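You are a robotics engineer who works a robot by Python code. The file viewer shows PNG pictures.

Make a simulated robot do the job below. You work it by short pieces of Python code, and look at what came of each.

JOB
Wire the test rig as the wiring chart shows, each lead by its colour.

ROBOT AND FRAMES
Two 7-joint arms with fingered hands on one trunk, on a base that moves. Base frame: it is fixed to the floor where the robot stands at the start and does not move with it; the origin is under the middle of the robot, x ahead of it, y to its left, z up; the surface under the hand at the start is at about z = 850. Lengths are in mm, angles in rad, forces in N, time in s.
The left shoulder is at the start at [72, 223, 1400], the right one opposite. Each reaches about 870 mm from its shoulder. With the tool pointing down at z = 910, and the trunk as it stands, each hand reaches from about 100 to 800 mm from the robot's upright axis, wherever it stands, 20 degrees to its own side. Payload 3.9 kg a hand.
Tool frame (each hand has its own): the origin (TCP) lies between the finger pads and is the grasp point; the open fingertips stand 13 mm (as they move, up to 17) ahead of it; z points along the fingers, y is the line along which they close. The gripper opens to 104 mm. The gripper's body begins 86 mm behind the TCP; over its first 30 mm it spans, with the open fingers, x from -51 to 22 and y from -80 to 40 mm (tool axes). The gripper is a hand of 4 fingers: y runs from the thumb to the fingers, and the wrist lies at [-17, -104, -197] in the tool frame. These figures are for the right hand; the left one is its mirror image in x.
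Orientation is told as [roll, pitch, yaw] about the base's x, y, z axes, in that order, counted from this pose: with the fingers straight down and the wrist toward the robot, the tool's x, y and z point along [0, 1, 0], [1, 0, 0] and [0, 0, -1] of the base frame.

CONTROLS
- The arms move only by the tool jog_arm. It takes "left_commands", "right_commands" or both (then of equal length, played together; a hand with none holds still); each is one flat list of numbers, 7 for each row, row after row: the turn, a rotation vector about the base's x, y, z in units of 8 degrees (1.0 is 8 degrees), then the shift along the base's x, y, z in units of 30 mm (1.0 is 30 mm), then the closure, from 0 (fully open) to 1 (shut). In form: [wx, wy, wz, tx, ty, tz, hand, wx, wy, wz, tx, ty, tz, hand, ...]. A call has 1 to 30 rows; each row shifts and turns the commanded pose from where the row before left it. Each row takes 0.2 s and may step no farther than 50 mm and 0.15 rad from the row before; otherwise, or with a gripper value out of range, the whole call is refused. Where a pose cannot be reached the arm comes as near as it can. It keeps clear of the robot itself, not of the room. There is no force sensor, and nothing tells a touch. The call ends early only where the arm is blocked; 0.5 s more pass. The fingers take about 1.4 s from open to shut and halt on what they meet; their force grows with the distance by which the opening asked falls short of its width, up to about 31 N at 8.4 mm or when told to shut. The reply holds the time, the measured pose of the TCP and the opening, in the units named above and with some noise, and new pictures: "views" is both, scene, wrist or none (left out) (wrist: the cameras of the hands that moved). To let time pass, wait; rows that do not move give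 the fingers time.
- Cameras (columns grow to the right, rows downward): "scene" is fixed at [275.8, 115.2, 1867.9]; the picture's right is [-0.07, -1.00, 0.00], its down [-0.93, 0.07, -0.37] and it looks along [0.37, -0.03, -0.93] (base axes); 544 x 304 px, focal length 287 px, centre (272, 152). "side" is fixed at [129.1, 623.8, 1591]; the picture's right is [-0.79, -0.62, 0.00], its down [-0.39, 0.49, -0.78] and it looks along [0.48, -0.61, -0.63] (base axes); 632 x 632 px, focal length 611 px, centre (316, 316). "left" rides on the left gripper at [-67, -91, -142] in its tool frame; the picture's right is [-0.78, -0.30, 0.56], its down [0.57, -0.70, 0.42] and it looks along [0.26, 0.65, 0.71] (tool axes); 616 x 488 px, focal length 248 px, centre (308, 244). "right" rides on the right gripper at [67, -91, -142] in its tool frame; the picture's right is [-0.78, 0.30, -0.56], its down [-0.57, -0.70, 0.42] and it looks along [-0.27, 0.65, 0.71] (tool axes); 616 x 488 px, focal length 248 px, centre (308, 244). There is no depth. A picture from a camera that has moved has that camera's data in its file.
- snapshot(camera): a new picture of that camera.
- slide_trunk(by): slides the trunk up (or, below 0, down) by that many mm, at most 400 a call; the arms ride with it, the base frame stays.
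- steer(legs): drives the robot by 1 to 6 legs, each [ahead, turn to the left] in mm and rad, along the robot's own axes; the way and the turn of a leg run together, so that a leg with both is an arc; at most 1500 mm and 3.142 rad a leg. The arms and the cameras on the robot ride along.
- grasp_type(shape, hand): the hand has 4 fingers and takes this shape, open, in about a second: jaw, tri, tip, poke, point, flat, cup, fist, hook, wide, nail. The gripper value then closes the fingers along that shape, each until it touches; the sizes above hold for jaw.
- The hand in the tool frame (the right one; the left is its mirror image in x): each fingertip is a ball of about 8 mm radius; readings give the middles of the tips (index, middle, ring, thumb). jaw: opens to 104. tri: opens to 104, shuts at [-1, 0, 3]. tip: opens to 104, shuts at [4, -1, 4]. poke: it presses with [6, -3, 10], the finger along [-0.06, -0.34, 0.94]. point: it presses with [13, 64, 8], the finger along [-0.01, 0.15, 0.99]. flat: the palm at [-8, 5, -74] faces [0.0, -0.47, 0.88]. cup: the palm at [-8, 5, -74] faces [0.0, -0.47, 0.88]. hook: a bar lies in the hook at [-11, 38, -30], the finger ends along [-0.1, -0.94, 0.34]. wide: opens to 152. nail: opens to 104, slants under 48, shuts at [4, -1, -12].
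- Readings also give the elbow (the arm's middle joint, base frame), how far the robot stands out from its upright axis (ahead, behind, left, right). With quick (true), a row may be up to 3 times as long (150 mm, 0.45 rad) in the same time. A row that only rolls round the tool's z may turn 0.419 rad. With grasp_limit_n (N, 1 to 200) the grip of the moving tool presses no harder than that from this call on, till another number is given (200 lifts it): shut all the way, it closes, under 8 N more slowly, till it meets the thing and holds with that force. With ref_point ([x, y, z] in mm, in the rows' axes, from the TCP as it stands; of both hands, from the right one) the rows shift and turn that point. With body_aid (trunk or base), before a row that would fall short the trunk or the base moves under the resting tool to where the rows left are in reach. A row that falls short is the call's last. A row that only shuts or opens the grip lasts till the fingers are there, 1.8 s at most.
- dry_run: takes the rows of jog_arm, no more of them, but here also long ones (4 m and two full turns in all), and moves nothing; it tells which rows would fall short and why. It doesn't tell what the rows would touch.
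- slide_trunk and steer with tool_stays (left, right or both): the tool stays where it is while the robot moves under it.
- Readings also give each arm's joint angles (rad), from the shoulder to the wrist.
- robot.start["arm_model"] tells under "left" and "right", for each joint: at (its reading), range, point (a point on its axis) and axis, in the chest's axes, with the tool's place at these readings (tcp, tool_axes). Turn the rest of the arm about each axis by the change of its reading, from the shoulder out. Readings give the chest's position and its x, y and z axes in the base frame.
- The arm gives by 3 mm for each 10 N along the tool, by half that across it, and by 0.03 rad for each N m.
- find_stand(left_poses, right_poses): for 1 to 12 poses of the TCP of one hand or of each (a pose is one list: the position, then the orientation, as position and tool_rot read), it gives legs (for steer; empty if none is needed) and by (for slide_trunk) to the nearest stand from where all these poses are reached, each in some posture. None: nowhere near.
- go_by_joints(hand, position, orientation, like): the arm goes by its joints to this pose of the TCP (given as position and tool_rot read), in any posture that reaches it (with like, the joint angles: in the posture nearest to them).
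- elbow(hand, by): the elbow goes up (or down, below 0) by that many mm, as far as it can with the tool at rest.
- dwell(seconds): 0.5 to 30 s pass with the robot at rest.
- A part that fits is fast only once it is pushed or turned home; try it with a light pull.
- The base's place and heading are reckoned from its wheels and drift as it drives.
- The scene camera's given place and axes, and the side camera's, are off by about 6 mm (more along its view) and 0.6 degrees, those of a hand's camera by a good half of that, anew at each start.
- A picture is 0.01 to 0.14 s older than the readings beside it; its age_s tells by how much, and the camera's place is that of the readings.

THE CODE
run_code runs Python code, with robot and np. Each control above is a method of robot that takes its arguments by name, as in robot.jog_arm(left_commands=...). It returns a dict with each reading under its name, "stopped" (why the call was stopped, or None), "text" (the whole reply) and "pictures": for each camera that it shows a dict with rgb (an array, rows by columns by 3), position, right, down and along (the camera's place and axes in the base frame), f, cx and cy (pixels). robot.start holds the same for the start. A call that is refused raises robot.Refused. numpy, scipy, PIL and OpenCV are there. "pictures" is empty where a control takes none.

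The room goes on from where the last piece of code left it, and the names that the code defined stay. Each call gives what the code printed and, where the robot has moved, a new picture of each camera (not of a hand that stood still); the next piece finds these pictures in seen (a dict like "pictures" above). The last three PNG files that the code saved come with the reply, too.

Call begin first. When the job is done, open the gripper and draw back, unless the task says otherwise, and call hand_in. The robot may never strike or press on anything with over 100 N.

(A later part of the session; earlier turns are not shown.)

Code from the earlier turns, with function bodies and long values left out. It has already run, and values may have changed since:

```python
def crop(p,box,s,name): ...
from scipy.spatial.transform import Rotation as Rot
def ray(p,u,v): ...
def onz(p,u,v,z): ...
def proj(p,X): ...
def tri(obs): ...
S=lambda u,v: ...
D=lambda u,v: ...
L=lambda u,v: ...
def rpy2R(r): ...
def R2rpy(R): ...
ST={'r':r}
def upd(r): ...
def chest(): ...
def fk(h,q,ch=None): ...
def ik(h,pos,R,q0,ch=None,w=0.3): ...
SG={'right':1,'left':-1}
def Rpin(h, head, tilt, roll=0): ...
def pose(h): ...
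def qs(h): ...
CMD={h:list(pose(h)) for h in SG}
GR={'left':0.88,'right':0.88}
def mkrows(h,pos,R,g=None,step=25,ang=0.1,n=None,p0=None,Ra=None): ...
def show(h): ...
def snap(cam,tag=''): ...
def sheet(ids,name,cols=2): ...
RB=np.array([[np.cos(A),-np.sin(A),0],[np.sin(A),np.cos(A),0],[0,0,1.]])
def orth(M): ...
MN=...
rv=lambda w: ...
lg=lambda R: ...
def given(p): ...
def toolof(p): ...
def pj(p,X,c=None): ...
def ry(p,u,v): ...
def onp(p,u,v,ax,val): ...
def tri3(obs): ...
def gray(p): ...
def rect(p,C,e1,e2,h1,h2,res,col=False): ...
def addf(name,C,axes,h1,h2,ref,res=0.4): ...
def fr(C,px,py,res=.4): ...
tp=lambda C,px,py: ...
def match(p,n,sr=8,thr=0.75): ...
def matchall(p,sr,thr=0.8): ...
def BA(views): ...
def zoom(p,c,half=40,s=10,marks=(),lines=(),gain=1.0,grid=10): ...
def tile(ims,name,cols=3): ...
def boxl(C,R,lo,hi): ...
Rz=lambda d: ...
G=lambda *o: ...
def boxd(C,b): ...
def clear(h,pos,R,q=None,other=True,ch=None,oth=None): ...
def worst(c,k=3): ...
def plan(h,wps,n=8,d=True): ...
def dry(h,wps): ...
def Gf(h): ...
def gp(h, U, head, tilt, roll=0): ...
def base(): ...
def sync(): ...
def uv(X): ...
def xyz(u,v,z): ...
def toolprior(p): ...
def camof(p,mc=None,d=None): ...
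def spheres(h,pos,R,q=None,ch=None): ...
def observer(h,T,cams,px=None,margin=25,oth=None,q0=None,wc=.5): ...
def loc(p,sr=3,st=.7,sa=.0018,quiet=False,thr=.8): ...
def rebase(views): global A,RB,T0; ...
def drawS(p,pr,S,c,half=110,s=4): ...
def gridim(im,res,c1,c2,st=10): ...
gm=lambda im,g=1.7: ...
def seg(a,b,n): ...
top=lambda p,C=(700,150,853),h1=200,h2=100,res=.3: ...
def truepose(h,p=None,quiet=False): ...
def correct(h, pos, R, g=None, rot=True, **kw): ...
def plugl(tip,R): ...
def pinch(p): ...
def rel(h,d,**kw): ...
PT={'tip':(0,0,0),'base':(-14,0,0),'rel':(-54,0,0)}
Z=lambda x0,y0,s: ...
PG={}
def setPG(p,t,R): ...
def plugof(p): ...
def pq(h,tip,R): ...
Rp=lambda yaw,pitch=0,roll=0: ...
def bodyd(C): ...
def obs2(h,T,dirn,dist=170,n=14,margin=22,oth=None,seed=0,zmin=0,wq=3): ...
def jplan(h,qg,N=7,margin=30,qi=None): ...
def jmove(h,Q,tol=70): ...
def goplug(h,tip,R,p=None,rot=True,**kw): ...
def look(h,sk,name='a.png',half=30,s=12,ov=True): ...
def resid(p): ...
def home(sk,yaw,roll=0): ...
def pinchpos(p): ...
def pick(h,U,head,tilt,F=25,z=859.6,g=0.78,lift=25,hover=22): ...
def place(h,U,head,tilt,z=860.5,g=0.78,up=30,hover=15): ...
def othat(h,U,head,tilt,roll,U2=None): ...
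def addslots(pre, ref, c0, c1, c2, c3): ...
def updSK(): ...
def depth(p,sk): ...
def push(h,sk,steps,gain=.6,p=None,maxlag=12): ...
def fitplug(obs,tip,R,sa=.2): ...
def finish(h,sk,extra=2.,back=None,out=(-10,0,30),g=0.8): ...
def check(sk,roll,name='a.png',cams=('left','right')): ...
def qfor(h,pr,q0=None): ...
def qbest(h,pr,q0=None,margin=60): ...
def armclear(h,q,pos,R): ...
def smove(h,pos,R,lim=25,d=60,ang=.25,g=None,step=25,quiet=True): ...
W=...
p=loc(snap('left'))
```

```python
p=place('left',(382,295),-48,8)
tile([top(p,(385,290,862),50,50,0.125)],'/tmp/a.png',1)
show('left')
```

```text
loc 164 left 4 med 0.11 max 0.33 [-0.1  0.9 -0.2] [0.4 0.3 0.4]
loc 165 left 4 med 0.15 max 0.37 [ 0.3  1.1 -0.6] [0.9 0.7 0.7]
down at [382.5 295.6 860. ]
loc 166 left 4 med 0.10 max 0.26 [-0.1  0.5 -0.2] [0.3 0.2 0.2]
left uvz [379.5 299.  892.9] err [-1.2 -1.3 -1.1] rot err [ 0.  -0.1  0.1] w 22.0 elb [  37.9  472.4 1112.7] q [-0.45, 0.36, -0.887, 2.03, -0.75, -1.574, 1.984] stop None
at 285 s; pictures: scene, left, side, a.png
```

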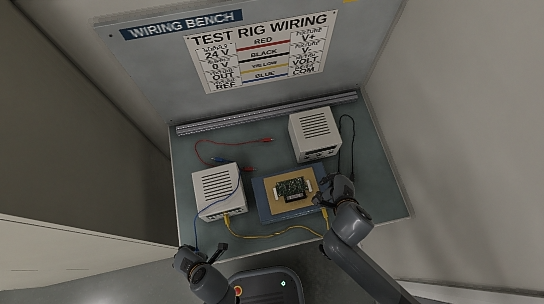

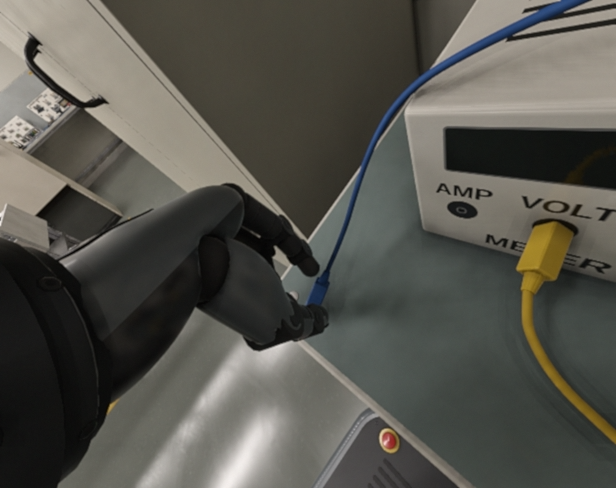

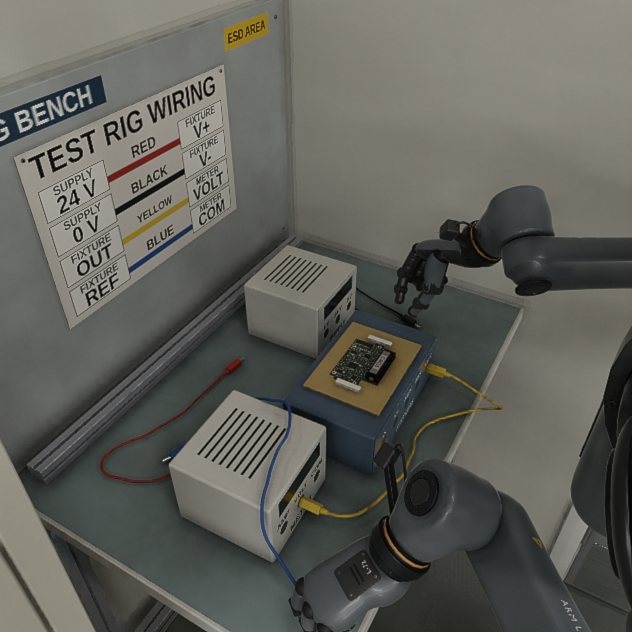

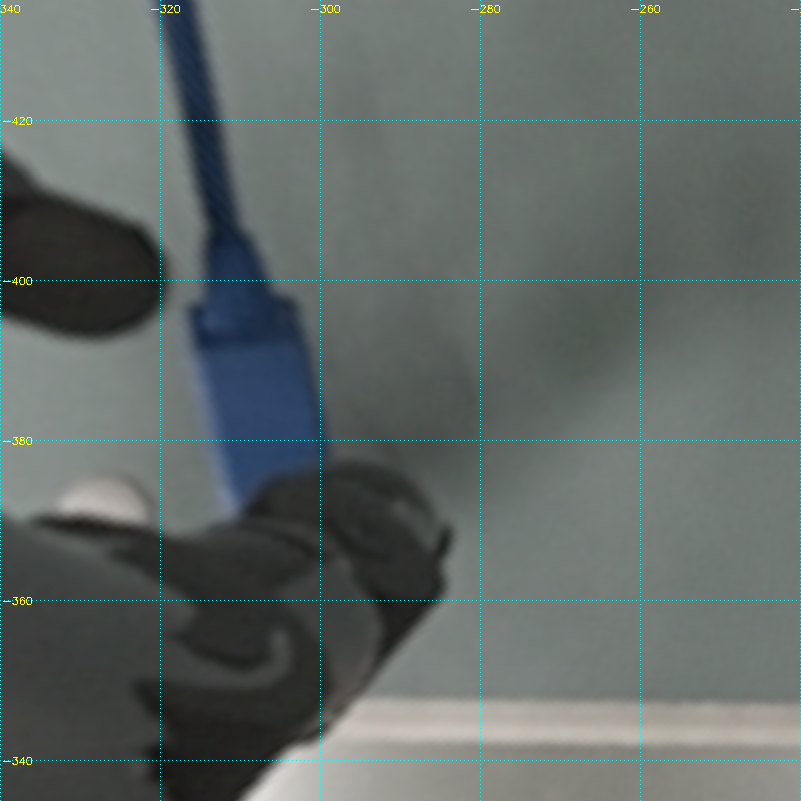

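```python
pA=loc(snap('left'))
rel('left',(-10,0,60),step=10,quiet=True)
pB=loc(snap('left'))
smove('left',*gp('left',(400,330,1040),-55,15),quiet=False)
pC=loc(snap('left'))
X=np.array([385,305,868.])
tile([zoom(x,pj(x,X),40,8,gain=1.6,grid=10) for x in (pA,pB,pC)],'/tmp/a.png',3)
```

```text
loc 167 left 4 med 0.10 max 0.26 [-0.1  0.5 -0.2] [0.3 0.2 0.2]
loc 168 left 9 med 0.11 max 0.18 [-0.3  0.2 -0.5] [1.5 0.  0.3]
left uvz [ 390.1  325.1 1023.8] err [ -5.6  -9.7 -18.5] rot err [1.2 0.9 1.5] w 22.0 elb [  21.6  502.2 1133.6] q [-0.51, 0.476, -0.829, 2.482, -0.7, -1.667, 1.735] stop None
[(105.6, 'met', 0), (121.1, 'cab', 25), (163.3, 'table', 1)]
loc 169 left 12 med 0.07 max 0.27 [-0.3  0.7 -0.5] [0.4 0.2 1.6]
at 288 s; pictures: scene, left, side, a.png
```

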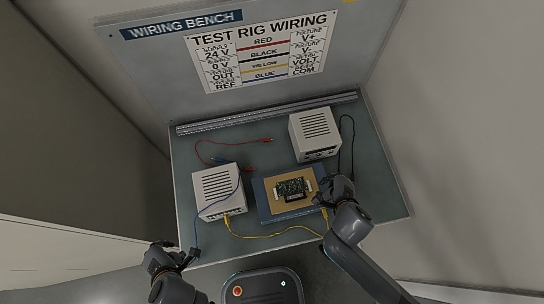

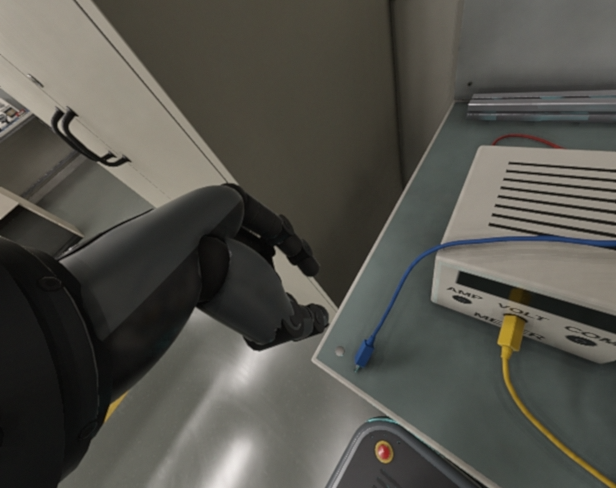

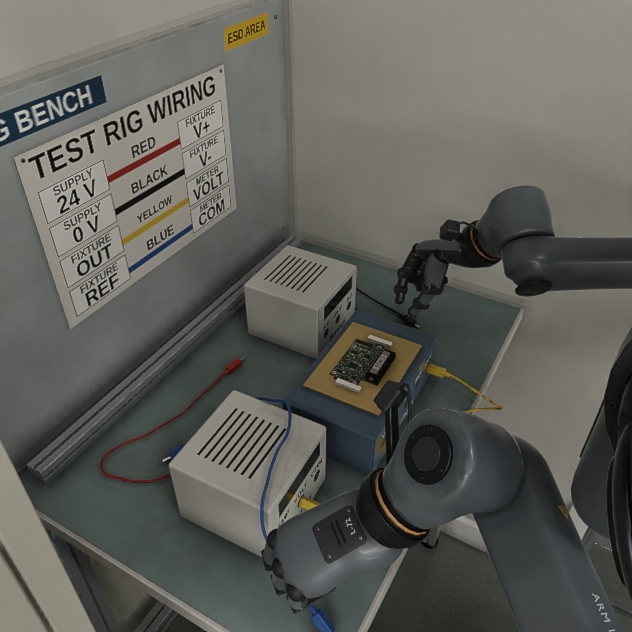

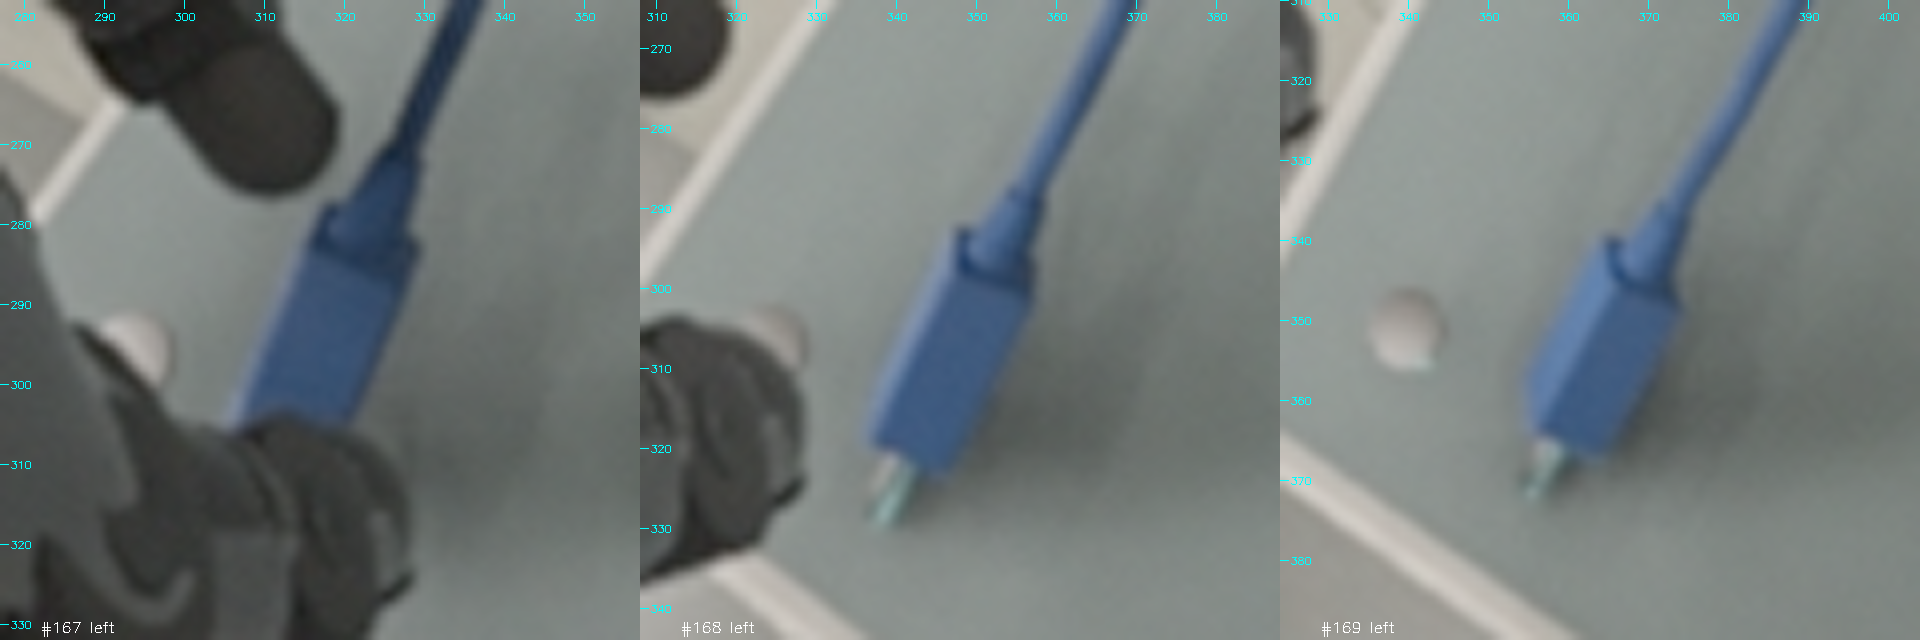

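```python
sync()
print(PT)
ob=[(pA,'rrt',317.3,283.3),(pB,'rrt',349,298),(pC,'rrt',367,346),(pA,'rlt',326.6,287.6),(pB,'rlt',356.5,301.5),(pC,'rlt',373.8,348.6),(pA,'rrb',319,277.5),(pB,'rrb',347.5,292.7),(pC,'rrb',364.8,339.7),(pB,'frt',337,319),(pC,'frt',356,364.5),(pB,'flt',345,323),(pC,'flt',363.5,367.5),(pB,'tip',337.9,329.7),(pC,'tip',355.3,371.8)]
t,R=fitplug(ob,np.array([360,305,852.]),Rp(185,35,0),sa=1)
tile([zoom(x,pj(x,X),40,8,gain=1.6,grid=10,lines=plugl(t,R)) for x in (pA,pB,pC)],'/tmp/a.png',3)
print('PG right',PG['right'][0],Rot.from_matrix(PG['right'][1]).as_euler('xyz',degrees=True))
```

```text
{'tip': (0, 0, 0), 'base': (-14, 0, 0), 'rel': (-54, 0, 0), 'flt': (-14.3, 5.7, 5.7), 'flb': (-14.3, 5.7, -5.7), 'frt': (-14.3, -5.7, 5.7), 'frb': (-14.3, -5.7, -5.7), 'rlt': (-43.7, 5.7, 5.7), 'rlb': (-43.7, 5.7, -5.7), 'rrt': (-43.7, -5.7, 5.7), 'rrb': (-43.7, -5.7, -5.7)}
plug tip [358.3 308.5 848. ] roll,pitch(down+),yaw [-36.   35.  168.9] res [[-2.7, -0.3], [-2.7, -0.9], [-2.3, -1.8], [2.9, 1.9], [2.1, 0.9], [1.4, -0.1], [-0.5, -0.5], [1.4, -1.1], [-0.3, -1.6], [-0.5, 1.5], [-1.0, -0.3], [2.8, 2.5], [1.4, 0.8], [-0.5, -0.7], [-0.9, -0.3]]
PG right [ 26.6 -12.7  23.4] [-177.2  -30.4  -23.2]
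at 288 s; pictures: a.png
```

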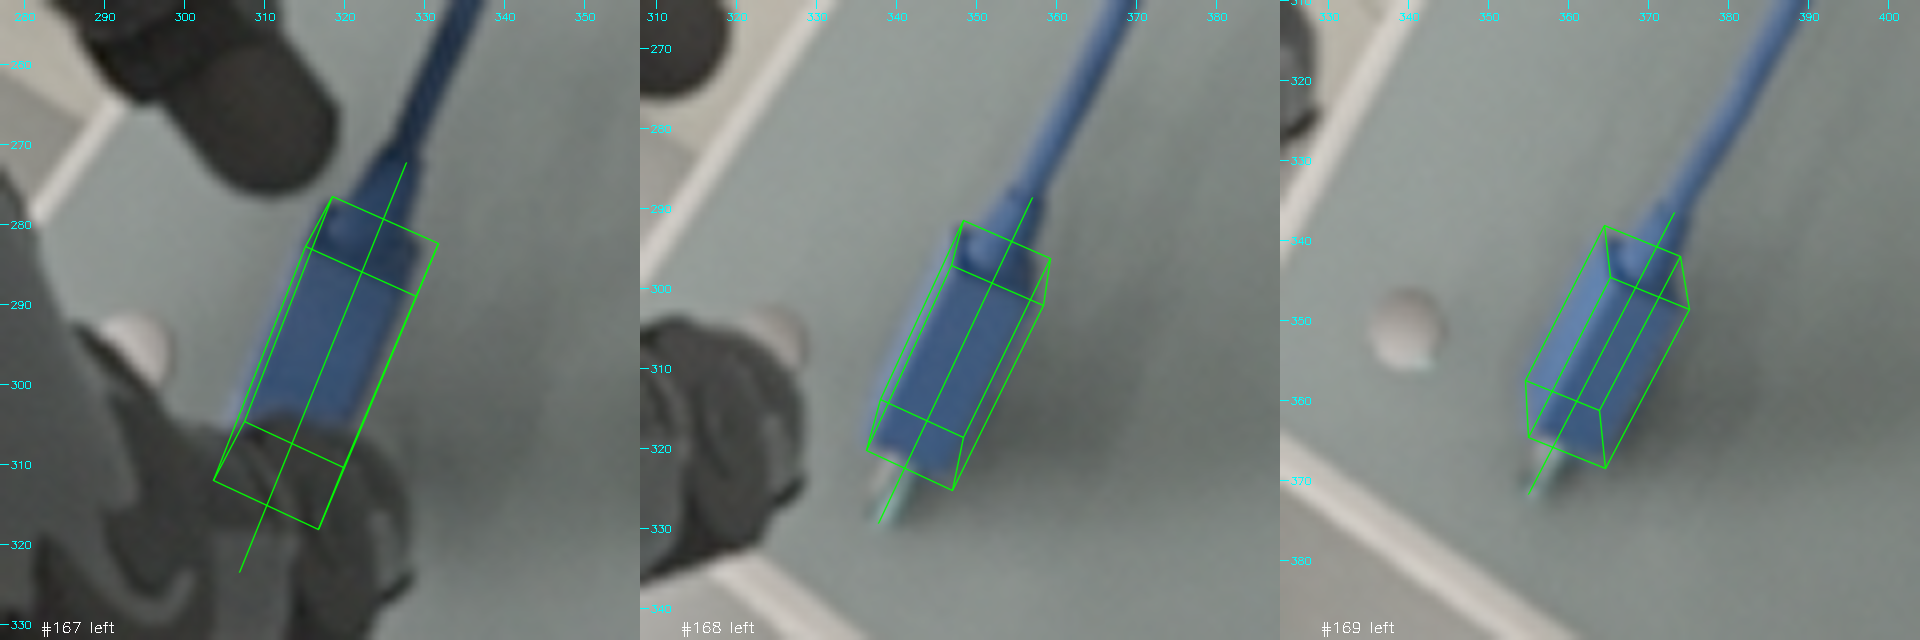

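```python
def gplug(h,tip,R,tilt=25,back=32,up=1.5,ring=False,lift=0,roll=0):
    # tool pose for a pinch on a plug of pose (tip,R) in the bench frame
    off=-7 if h=='right' else 7
    hd=(180+off) if ring else off
    o,Gm=Gf(h);R0=RB.T@Rpin(h,hd,tilt,roll)@Gm.T
    Rt=R@R0;c=np.array(tip)+R@[-back,0,up]
    return xyz(*(c-Rt@o-Rt[:,2]*lift)),RB@Rt
tB2=np.array([358.5,308.5,851.]);RB2=Rp(169,35,-24)
for lift in (0,60):
    p_,R_=gplug('right',tB2,RB2,lift=lift);q,e=ik('right',p_,R_,qs('right'))
    c=clear('right',p_,R_,q);c.pop('arm',None);print(q.round(2),round(e,1),worst(c),uv(fk('right',q)[2][3]))
p_,R_=gplug('right',tB2,RB2);q,e=ik('right',p_,R_,qs('right'));C1,r1=spheres('right',p_,R_,q)
p_,R_=gplug('right',tB2,RB2,lift=90);q,e=ik('right',p_,R_,q);C2,r2=spheres('right',p_,R_,q)
oth=(np.vstack([C1,C2]),np.r_[r1,r2])
O=obs2('left',(380,305,868),(-.3,1,.45),oth=oth,margin=35,dist=200)
```

```text
[ 0.2  0.5 -1.4  1.7 -0.2 -0.1  0.5] 0.0 [(6.6, 'table', 1), (55.7, 'met', 31), (65.0, 'fix', 37)] [ 175.1 -163.7 1108.1]
[ 0.2  0.6 -1.4  1.9 -0.2 -0.3  0.5] 0.0 [(59.9, 'table', 1), (61.7, 'met', 29), (101.9, 'fix', 36)] [ 176.1 -205.1 1129.2]
0 cost 14 cam [329. 477. 952.] px [502. 399.] tcp [270. 356. 830.] toolz [ 0.3 -0.9 -0.4] q [-0.85, 0.13, -0.07, 2.12, 0.67, -1.39, 1.91] [(53.5, 'table', 12), (99.6, 'arm', 12), (116.6, 'cab', 38)]
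1 cost 17 cam [331. 480. 950.] px [503. 363.] tcp [297. 374. 807.] toolz [ 0.2 -0.9 -0.4] q [-0.81, 0.2, -0.04, 1.98, 0.83, -1.1, 1.4] [(35.5, 'table', 1), (98.6, 'arm', 11), (114.5, 'cab', 38)]
2 cost 18 cam [330. 480. 952.] px [503. 390.] tcp [296. 378. 805.] toolz [ 0.2 -0.9 -0.4] q [-0.78, 0.76, -0.4, 2.03, 0.83, -0.67, 1.97] [(34.8, 'table', 1), (99.9, 'arm', 12), (116.0, 'cab', 38)]
3 cost 29 cam [301. 485. 961.] px [342. 113.] tcp [457. 395. 939.] toolz [ 0.9  0.  -0.5] q [-0.11, 1.49, -0.94, 1.97, -1.98, -0.41, 1.64] [(34.9, 'arm', 9), (52.5, 'cab', 12), (73.2, 'table', 2)]
at 288 s; pictures: none, as the robot has not moved
```

```python
for U,hd,ti in [((600,330,1100),-55,25),((640,320,1100),-50,30),((680,300,1080),-50,35),((700,300,1080),-40,40),((560,380,1060),-40,30)]:
    p_,R_=gp('left',U,hd,ti);q,e=ik('left',p_,R_,qs('left'))
    print(U,hd,ti,q.round(2),round(e,1),worst(clear('left',p_,R_,q,oth=oth)),'cam',uv(p_+R_@MN['left'][0]).round())
```

```text
(600, 330, 1100) -55 25 [ 0.1  0.3 -0.4  2.2 -0.2 -1.7  1.6] 0.0 [(60.9, 'cab', 31), (109.2, 'arm', 41), (138.1, 'met', 1)] cam [ 549.  274. 1266.]
(640, 320, 1100) -50 30 [ 0.1  0.2 -0.3  2.1 -0.3 -1.6  1.6] 0.0 [(70.2, 'cab', 31), (72.7, 'arm', 41), (133.9, 'met', 1)] cam [ 585.  271. 1267.]
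(680, 300, 1080) -50 35 [ 0.2  0.3 -0.4  1.9 -0.2 -1.5  1.8] 0.0 [(79.2, 'cab', 42), (81.6, 'arm', 41), (116.7, 'met', 1)] cam [ 615.  262. 1246.]
(700, 300, 1080) -40 40 [ 0.2  0.2 -0.4  1.9 -0.3 -1.4  1.9] 0.0 [(63.2, 'arm', 41), (90.8, 'cab', 42), (125.3, 'met', 1)] cam [ 632.  261. 1245.]
(560, 380, 1060) -40 30 [-0.2  0.3 -0.4  2.3 -0.3 -1.6  1.8] 0.0 [(18.1, 'cab', 31), (124.8, 'arm', 42), (132.8, 'met', 1)] cam [ 514.  322. 1227.]
at 288 s; pictures: none, as the robot has not moved
```

```python
smove('left',*gp('left',(480,330,1070),-55,22))
smove('left',*gp('left',(690,300,1080),-52,33),quiet=False)
pL=loc(snap('left'))
tile([top(pL,(700,170,862),110,170,0.3)],'/tmp/a.png',1)
W=[gp('right',(430,20,1040),100,20),gp('right',(390,200,1030),150,5),gplug('right',tB2,RB2,lift=70)]
plan('right',W)
```

```text
left uvz [ 605.   292.2 1034.7] err [-78.8 -24.5 -46. ] rot err [5.2 6.3 1.1] w 22.0 elb [ 192.2  433.1 1086.8] q [0.049, 0.222, -0.503, 2.019, -0.349, -1.578, 1.681] stop None
[(61.6, 'met', 1), (104.7, 'cab', 31), (175.1, 'table', 0)]
loc 170 left 7 med 0.03 max 0.11 [-0.5  1.1 -0.1] [ 0.3  0.1 -0.5]
right q [-0.45, 0.05, -0.42, 2.49, 0.02, -1.42, 0.39] e 0.0 elb [   8.   -45.6 1099. ] min clear [(57.7, 'pcb', 1), (78.7, 'fix', 1), (78.7, 'wall', 40)]
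right q [-0.17, 0.16, -0.91, 2.33, 0.03, -1.45, 0.05] e 0.0 elb [  77.6  -75.3 1083.2] min clear [(40.0, 'arm', 10), (75.1, 'pcb', 0), (82.6, 'met', 2)]
right q [-0.13, 0.44, -1.05, 2.07, 0.46, -0.53, -0.44] e 0.0 elb [  77.8 -154.6 1099.7] min clear [(41.5, 'arm', 10), (64.1, 'met', 29), (68.8, 'table', 1)]
every row is in reach
at 294 s; pictures: scene, left, side, a.png
```

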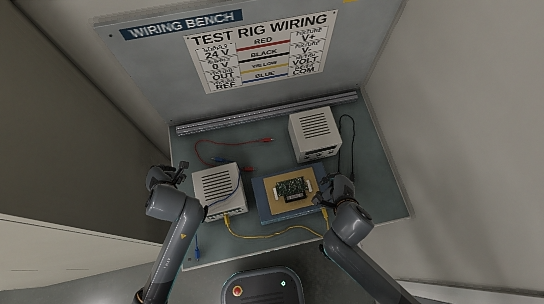

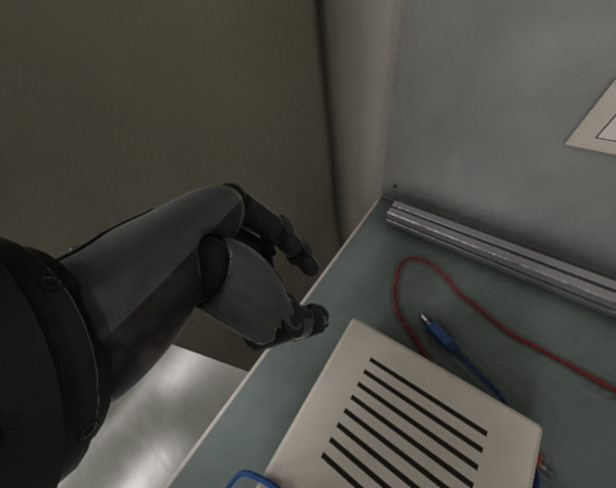

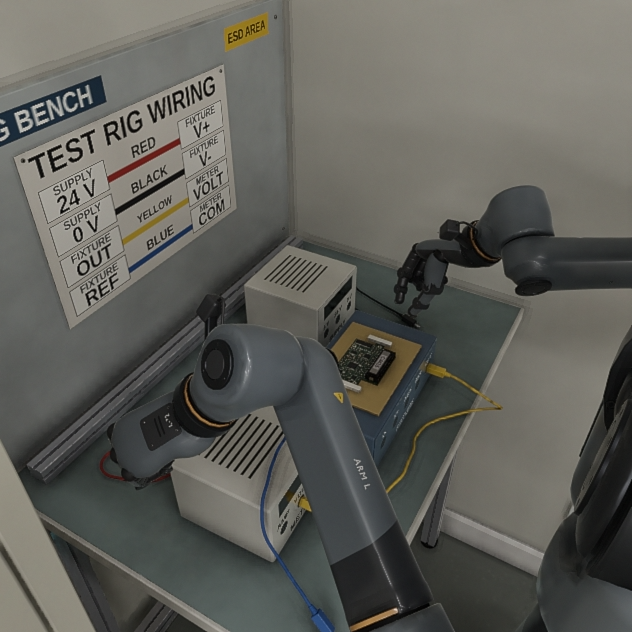

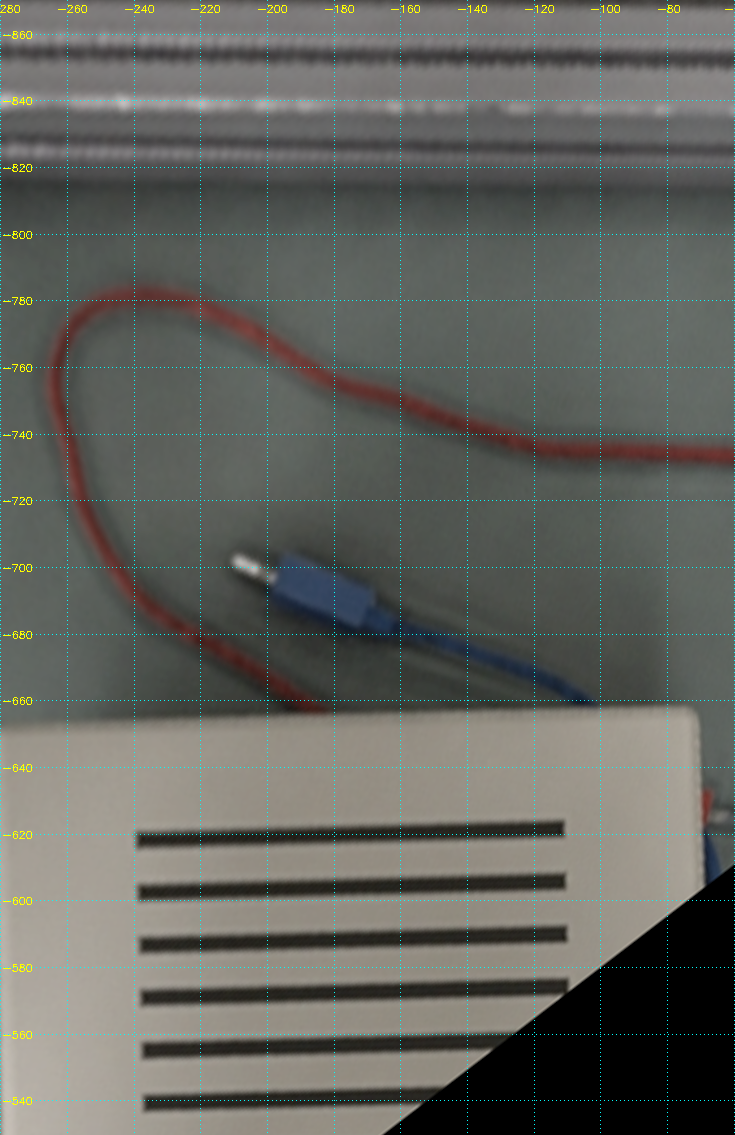

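```python
def move(h,pos=None,R=None,g=None,step=25,ang=0.1,n=None,quiet=False,tol=16,**kw):
    pos=CMD[h][0] if pos is None else np.array(pos,float); R=CMD[h][1] if R is None else R
    rows=mkrows(h,pos,R,g,step,ang,n)
    if g is not None: GR[h]=g
    for i in range(0,len(rows),30):
        r=upd(robot.jog_arm(**{h+'_commands':[float(x) for row in rows[i:i+30] for x in row]},**kw))
        if r['stopped']:
            CMD[h]=list(pose(h)); show(h); raise RuntimeError('stopped: '+r['text'][:600])
        if not r['text'].startswith('time'): print('NOTE',r['text'].split('time:')[0][:400])
    CMD[h]=[pos.copy(),R.copy()]
    pp,RR=pose(h)
    if np.linalg.norm(pp-pos)>tol or np.linalg.norm(lg(RR@R.T))>.12:
        show(h);CMD[h]=[pp,RR];raise RuntimeError('fell short: '+r['text'][:200]+' ... '+r['text'][-400:])
    if not quiet: show(h)
    return r
sync()
smove('left',*gp('left',(690,300,1080),-52,33),quiet=False)
pL=loc(snap('left'))
tile([top(pL,(690,140,862),110,170,0.3)],'/tmp/a.png',1)
plan('right',W)
```

```text
left uvz [ 685.2  305.  1081.2] err [-1.6  0.8  0.5] rot err [ 0.  -0.2  0.2] w 22.0 elb [ 250.4  431.1 1099.9] q [0.227, 0.225, -0.346, 1.904, -0.19, -1.471, 1.637] stop None
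[(82.3, 'cab', 42), (120.4, 'met', 1), (161.1, 'back', 3)]
no features 171
right q [-0.45, 0.04, -0.42, 2.49, 0.01, -1.42, 0.38] e 0.0 elb [   7.9  -43.8 1099.5] min clear [(57.7, 'pcb', 1), (78.5, 'wall', 40), (78.7, 'fix', 1)]
right q [-0.18, 0.15, -0.92, 2.33, 0.03, -1.45, 0.05] e 0.0 elb [  76.6  -74.  1083.5] min clear [(75.1, 'pcb', 0), (77.6, 'arm', 10), (82.6, 'met', 2)]
right q [-0.14, 0.44, -1.05, 2.07, 0.46, -0.53, -0.45] e 0.0 elb [  77.2 -154.  1099.7] min clear [(64.1, 'met', 29), (68.8, 'table', 1), (68.9, 'arm', 10)]
every row is in reach
at 296 s; pictures: scene, left, side, a.png
```

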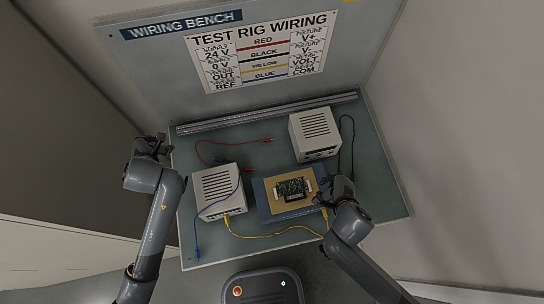

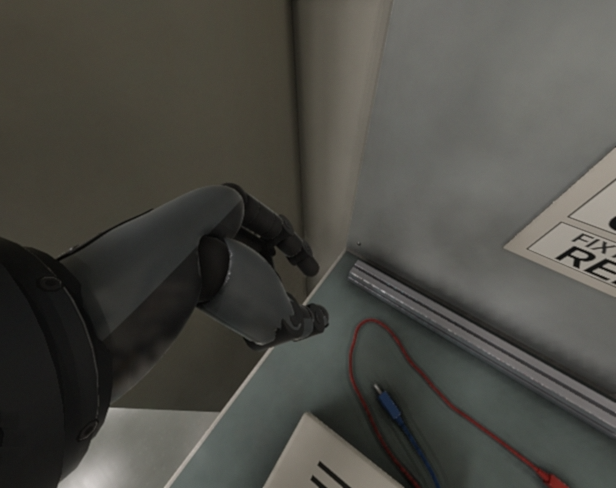

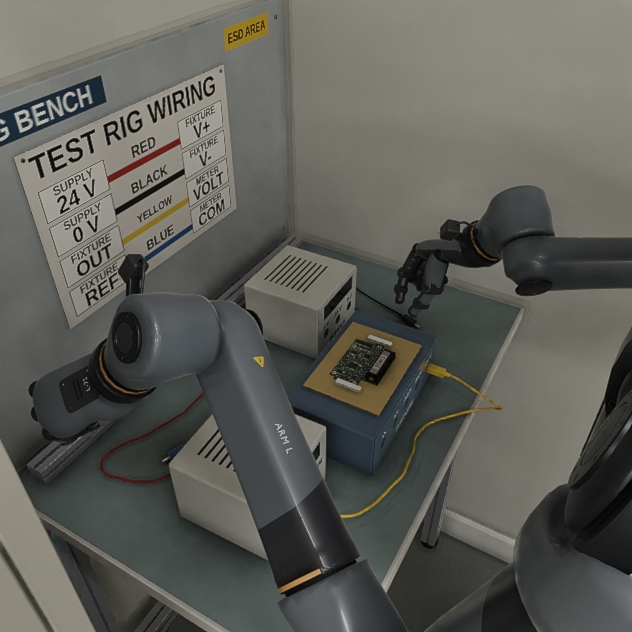

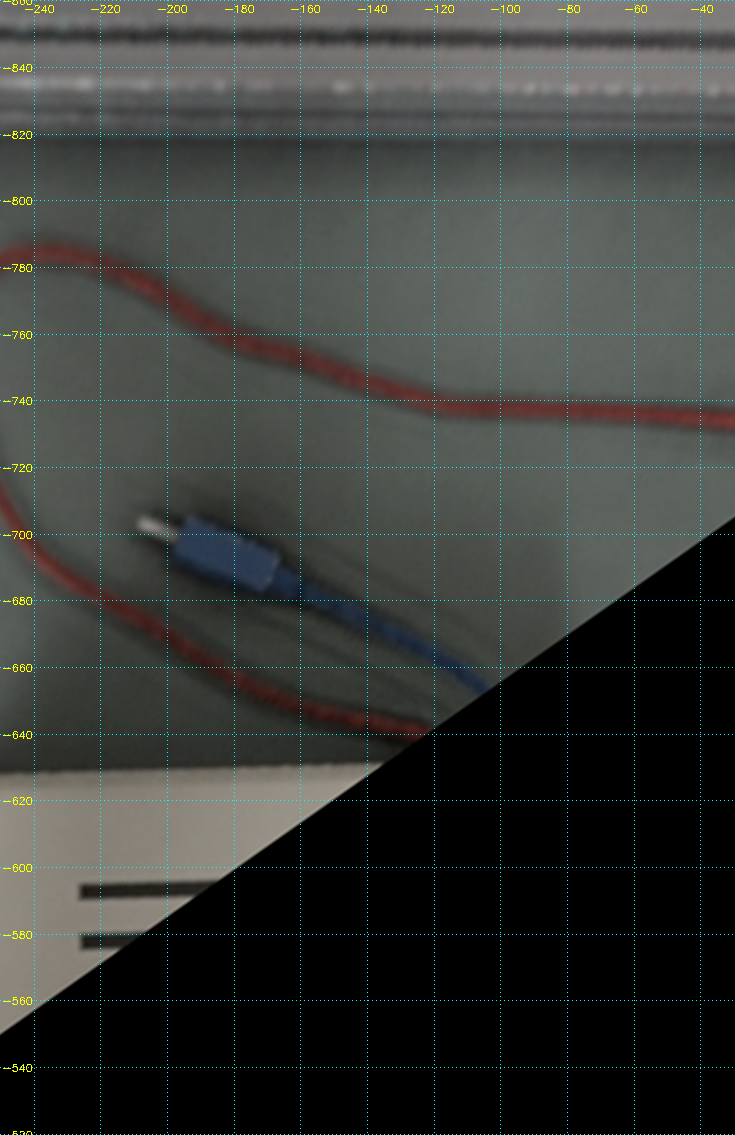

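```python
smove('right',*gp('right',(450,20,1020),100,20),g=0.76)
smove('right',*gp('right',(400,200,1010),150,5))
smove('right',*gplug('right',tB2,RB2,lift=60),quiet=False)
p1=loc(snap('right'))
move('right',*gplug('right',tB2,RB2,lift=30),step=10,quiet=True)
p2=loc(snap('right'))
t0,R0=tB2,Rp(169,35,-36)
tile([zoom(x,pj(x,t0+R0@[-27,0,0]),40,8,gain=1.6,grid=10,lines=l) for l in (None,plugl(t0,R0)) for x in (p1,p2)],'/tmp/a.png',2)
```

```text
right uvz [374.9 275.9 927.9] err [ 0.3 -0.3  0.4] rot err [ 0.2  0.1 -0.2] w 23.7 elb [ 167.4 -203.2 1125.6] q [0.194, 0.614, -1.353, 1.936, -0.091, -0.272, 0.4] stop None
[(60.3, 'table', 1), (61.4, 'met', 29), (78.1, 'arm', 10)]
loc 172 right 4 med 0.03 max 0.09 [-0.2 -0.2 -0.8] [ 0.3  0.6 -0.2]
loc 173 right 4 med 0.13 max 1.13 [-0.2 -0.5  0.4] [ 0.2 -0.1 -0.5]
Traceback (most recent call last):
  File "code99", line 9, in <module>
    tile([zoom(x,pj(x,t0+R0@[-27,0,0]),40,8,gain=1.6,grid=10,lines=l) for l in (None,plugl(t0,R0)) for x in (p1,p2)],'/tmp/a.png',2)
          ~~~~^^^^^^^^^^^^^^^^^^^^^^^^^^^^^^^^^^^^^^^^^^^^^^^^^^^^^^^
  File "code19", line 15, in zoom
    for a,b in lines: cv2.line(im,Z(pj(p,a)),Z(pj(p,b)),(0,255,0),1,cv2.LINE_AA)
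               ^^^^^
TypeError: 'NoneType' object is not iterable
at 308 s; pictures: scene, right, side
```

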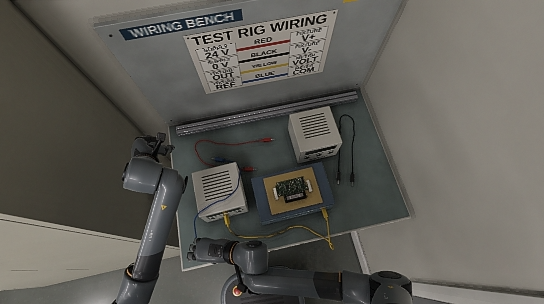

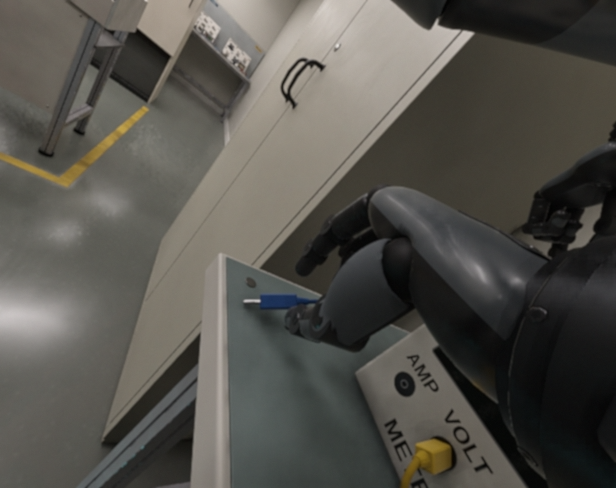

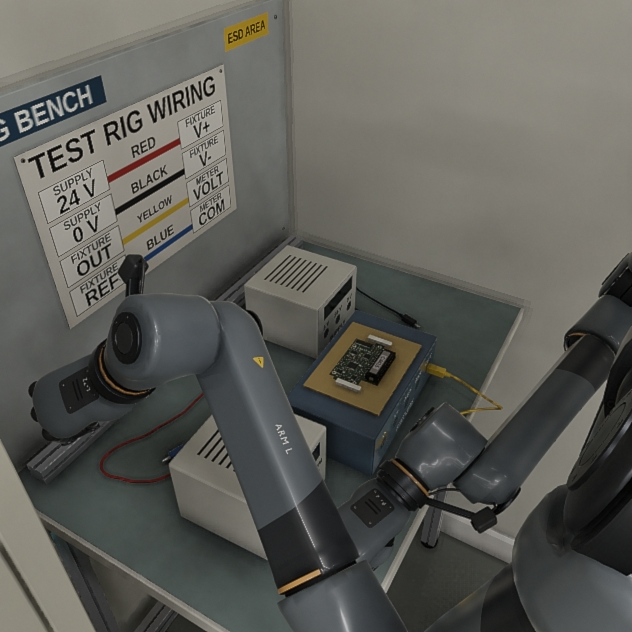

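```python
tile([zoom(x,pj(x,t0+R0@[-27,0,0]),40,8,gain=1.6,grid=10,lines=l) for l in ([],plugl(t0,R0)) for x in (p1,p2)],'/tmp/a.png',2)
```

```text
at 308 s; pictures: a.png
```

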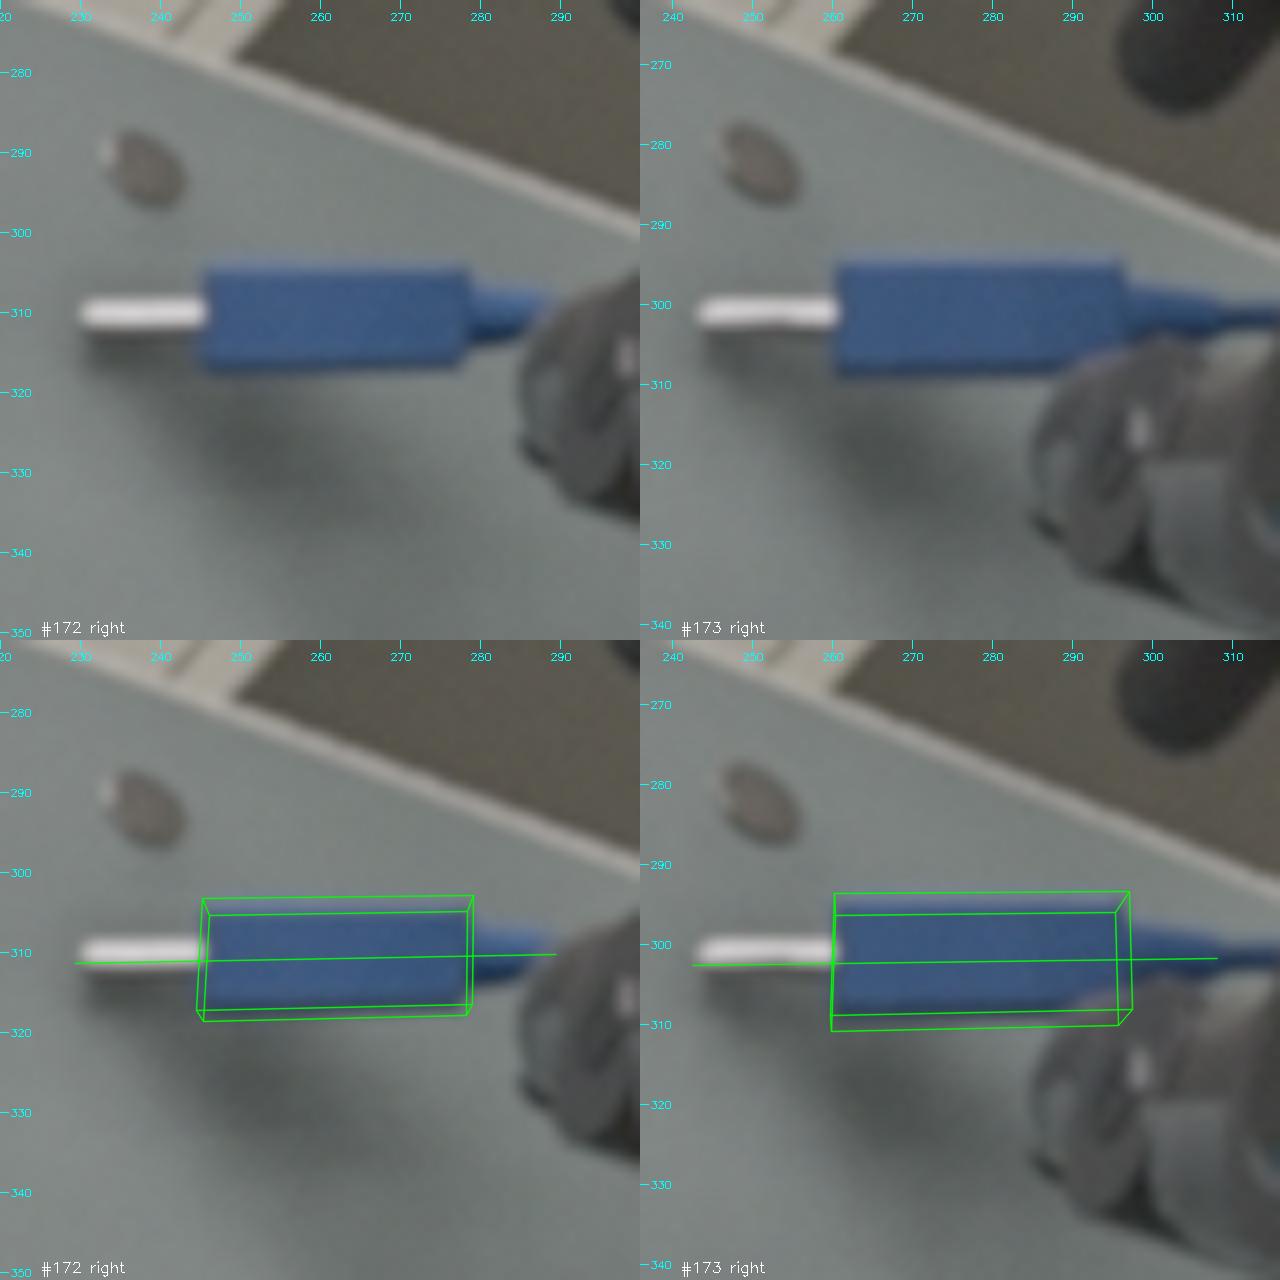

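```python
ob2=[o for o in ob if o[1]=='tip']+[(p1,'tip',230.3,310),(p1,'base',245.7,310.2),(p2,'tip',243.3,301),(p2,'base',260.7,301.2),(p2,'axis',308,301.3),(p1,'axis',286,310),(pB,'axis',356.7,288),(pC,'axis',372.7,336),(pA,'axis',327,271)]
t,R=fitplug(ob2,t0,R0,sa=.1)
e_=Rot.from_matrix(R).as_euler('xyz',degrees=True);tB2=t;RB2=Rp(e_[2],e_[1],-26)
def grab(h,tip,R,F=25,lift=25,up=(0,0,1),**kw):
    correct(h,*gplug(h,tip,R,lift=16,**kw),step=8)
    correct(h,*gplug(h,tip,R,lift=0,**kw),step=6)
    correct(h,*gplug(h,tip,R,lift=0,**kw),step=3,rot=False)
    p0=loc(snap(h))
    move(h,g=1.0,grasp_limit_n=5,quiet=True);w5=ST['r'][h+'_grip_width']
    move(h,g=1.0,grasp_limit_n=F,n=3,quiet=True);print('widths',w5,ST['r'][h+'_grip_width'])
    if lift: rel(h,np.array(up)*lift,step=7,quiet=True)
    p=loc(snap(h));print('lifted',pinchpos(p),ST['r'][h+'_grip_width'],ST['r'][h+'_fingertips'])
    return p0,p
p0,p=grab('right',tB2,RB2)
setPG(p0,tB2,RB2);t,R=plugof(p)
tile([zoom(x,pj(x,pinchpos(x)),45,7,gain=1.6,grid=10,lines=l) for x,l in ((p0,[]),(p,[]),(p,plugl(t,R)))],'/tmp/a.png',3)
```

```text
plug tip [357.7 307.4 853.4] roll,pitch(down+),yaw [-35.8  33.7 169.4] res [[-3.9, -0.8], [-1.9, 1.0], [-0.9, 1.3], [1.2, 0.6], [0.2, 1.5], [1.1, 1.0], [-0.6], [-0.5], [1.0], [-1.1], [1.3]]
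no features 174
correct [  2.8   4.3 -10. ] [58.5 22.6 26.9]
right uvz [375.8 290.5 895.9] err [0. 0. 0.] rot err [0. 0. 0.] w 23.7 elb [ 245.5 -161.6 1132.5] q [0.464, 0.471, -1.587, 1.33, 0.213, 0.731, 0.564] stop stopped in row 8 (right hand): the arm was blocked; the commanded pose is now the measured one
Traceback (most recent call last):
  File "code101", line 15, in <module>
    p0,p=grab('right',tB2,RB2)
         ~~~~^^^^^^^^^^^^^^^^^
  File "code101", line 6, in grab
    correct(h,*gplug(h,tip,R,lift=16,**kw),step=8)
    ~~~~~~~^^^^^^^^^^^^^^^^^^^^^^^^^^^^^^^^^^^^^^^
  File "code34", line 8, in correct
    return move(h,CMD[h][0]+d,(rv(w) if rot else np.eye(3))@CMD[h][1],g,quiet=True,**kw)
  File "code98", line 9, in move
    CMD[h]=list(pose(h)); show(h); raise RuntimeError('stopped: '+r['text'][:600])
                                   ^^^^^^^^^^^^^^^^^^^^^^^^^^^^^^^^^^^^^^^^^^^^^^^
RuntimeError: stopped: time: 309.6
left_position: [624.0, 407.0, 1082.7]
left_tool_rot: [-0.568, 0.117, 1.072]
left_grip_width: 22.0
left_shape: tip
left_fingertips: [[-8.0, 18.5, 5.3], [11.0, -3.8, -46.5], [30.5, -7.7, -54.2], [0.5, -20.0, 3.1]]
left_joint angles: [0.225, 0.225, -0.347, 1.902, -0.192, -1.471, 1.639]
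left_elbow: [173.7, 461.9, 1102.5]
right_position: [323.6, 344.6, 895.8]
right_tool_rot: [0.475, -0.899, 1.294]
right_grip_width: 23.7
right_shape: tip
right_fingertips: [[9.4, 20.2, 4.1], [-10.7, -3.7, -46.2], [-30.1, -7.1, -54.8], [-0.2, -21.0, 3.5]]
right_joint angles: [0.464, 0.471, -1.587, 1.33, 0.
at 310 s; pictures: scene, right, side
```

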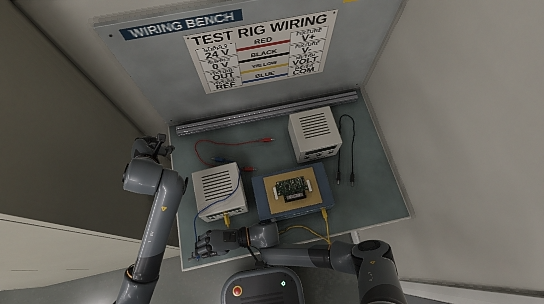

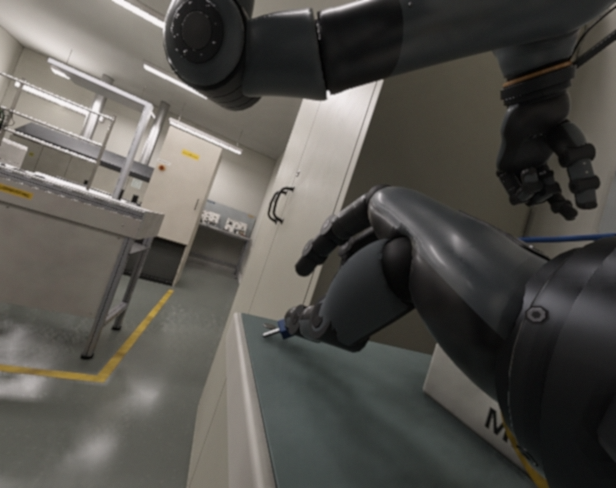

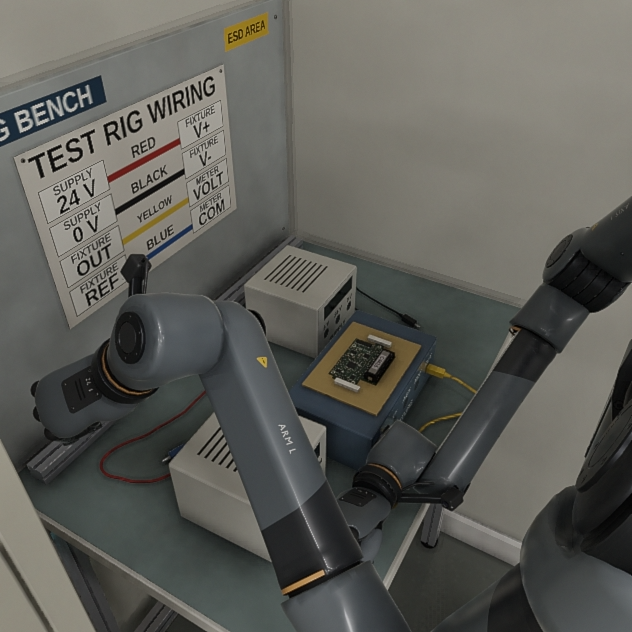

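```python
import types,dis,builtins
def gl(code):
    s={i.argval for i in dis.get_instructions(code) if i.opname=='LOAD_GLOBAL'}
    for c_ in code.co_consts:
        if isinstance(c_,types.CodeType): s|=gl(c_)
    return s
used={}
for k_,f_ in list(globals().items()):
    if isinstance(f_,types.FunctionType) and f_.__code__.co_filename.startswith('code'):
        for n_ in gl(f_.__code__):
            if n_ in globals() and not callable(globals()[n_]) and not isinstance(globals()[n_],types.ModuleType): used.setdefault(n_,[]).append(k_)
print(used)
print(ST['r']['text'][-900:])
```

```text
{'P': ['S', 'D', 'L'], 'T0': ['uv', 'xyz', 'rebase'], 'RB': ['uv', 'xyz', 'toolprior', 'observer', 'truepose', 'correct', 'rel', 'pq', 'bodyd', 'obs2', 'goplug', 'gplug'], 'R0': ['rpy2R', 'R2rpy'], 'ST': ['upd', 'chest', 'pose', 'qs', 'show', 'base', 'pinch', 'jmove', 'look', 'pick', 'push', 'smove', 'grab'], 'AM': ['fk', 'ik', 'observer', 'obs2', 'jplan', 'qbest'], 'A': ['Rpin', 'base', 'rebase'], 'SG': ['Rpin', 'snap', 'camof', 'BA', 'spheres', 'Gf', 'sync', 'obs2'], 'CMD': ['mkrows', 'show', 'move', 'dry', 'plan', 'clear', '_move', 'observer', 'sync', 'correct', 'rel', 'obs2', 'jplan', 'goplug', 'qbest', 'smove'], 'GR': ['mkrows', 'move', '_move'], 'robot': ['move', 'snap', 'dry', '_move', 'jmove', 'smove'], 'LOG': ['snap', 'sheet', 'addf', 'G'], 'MN': ['toolprior', 'camof', 'observer', 'obs2'], 'MC': ['camof', 'BA'], 'RB0': ['camof'], 'OFF': ['rect'], 'FT': ['addf', 'match', 'matchall', 'BA', 'loc', 'resid', 'addslots', 'updSK'], 'HS': ['spheres'], 'BOX': ['clear', 'obs2'], 'TP': ['top', 'addslots'], 'PT': ['fitplug'], 'PG': ['setPG', 'plugof', 'pq'], 'YAW': ['f', 'depth', 'push', 'finish', 'check'], 'SK': ['look', 'home', 'updSK', 'depth'], 'SKO': ['updSK'], 'PU': ['push', 'finish']}
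3.8, -46.5], [30.5, -7.7, -54.2], [0.5, -20.0, 3.1]]
left_joint angles: [0.225, 0.225, -0.347, 1.902, -0.192, -1.471, 1.639]
left_elbow: [173.7, 461.9, 1102.5]
right_position: [323.6, 344.6, 895.8]
right_tool_rot: [0.475, -0.899, 1.294]
right_grip_width: 23.7
right_shape: tip
right_fingertips: [[9.4, 20.2, 4.1], [-10.7, -3.7, -46.2], [-30.1, -7.1, -54.8], [-0.2, -21.0, 3.5]]
right_joint angles: [0.464, 0.471, -1.587, 1.33, 0.213, 0.731, 0.564]
right_elbow: [266.0, -122.3, 1132.4]
right joints allow a turn about the tool's z of: [1.571, -3.491]
trunk travel left (down, up): [-825.0, 115.0]
robot x, y, heading: [29.4, 175.0, 0.076]
stands out: [641.0, 241.0, 339.0, 392.0]
chest position: [27.5, 177.1, 1371.0]
chest axes: [[0.997, 0.0775, 0.0028], [-0.0775, 0.997, 0.0004], [-0.0028, -0.0006, 1.0]]
stopped in row 8 (right hand): the arm was blocked; the commanded pose is now the measured one
at 310 s; pictures: none, as the robot has not moved
```

```python
R0=np.array([[0,1,0],[1,0,0],[0,0,-1.]]).T
import copy
_KEEP={k:copy.deepcopy(globals()[k]) for k in ('R0','RB','T0','A','SG','RB0')}
_IDS={k:id(globals()[k]) for k in ('ST','AM','CMD','GR','LOG','MN','MC','FT','HS','BOX','TP','PT','PG','YAW','SK','SKO','PU')}
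def guard():
    for k,v in _KEEP.items():
        w=globals()[k]
        assert (w==v if isinstance(v,dict) else np.shape(w)==np.shape(v) and np.allclose(w,v)),'overwritten '+k
    for k,v in _IDS.items(): assert id(globals()[k])==v,'overwritten '+k
_mv=move
def move(h,*a,**k): guard();return _mv(h,*a,**k)
def correct(h,pos,R,g=None,rot=True,amax=8,dmax=40,**kw):
    guard();t,Rt,p=truepose(h);d=pos-t;w=lg(R@Rt.T)
    print('correct',d@RB,np.degrees(w@RB))
    assert np.degrees(np.linalg.norm(w))<amax and np.linalg.norm(d)<dmax,'correction too large'
    return move(h,CMD[h][0]+d,(rv(w) if rot else np.eye(3))@CMD[h][1],g,quiet=True,**kw)
sync()
for h in SG:
    pf,Rf,_=fk(h,qs(h));print(h,pf-pose(h)[0],np.degrees(lg(Rf@pose(h)[1].T)))
print(worst(clear('right',*pose('right'),qs('right'))))
c=clear('right',*pose('right'),qs('right'));print({k:(round(float(v.min()),1),int(v.argmin())) for k,v in c.items()})
ps=snap('side');pc=snap('scene')
tile([zoom(ps,(390,420),110,4,gain=1.4),zoom(pc,(270,215),55,8,gain=1.4)],'/tmp/a.png',2)
```

```text
right [-1.2  1.6  0.3] [ 0.1 -0.1  0.1]
left [-0.4  1.3 -2. ] [-0.1  0.1  0.1]
[(-22.9, 'fix', 37), (-3.3, 'pcb', 37), (10.7, 'table', 37)]
{'fix': (-22.9, 37), 'pcb': (-3.3, 37), 'met': (39.4, 31), 'sup': (222.1, 37), 'table': (10.7, 37), 'wall': (192.9, 40), 'back': (428.2, 37), 'cab': (189.6, 3), 'arm': (133.1, 7)}
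at 310 s; pictures: a.png
```

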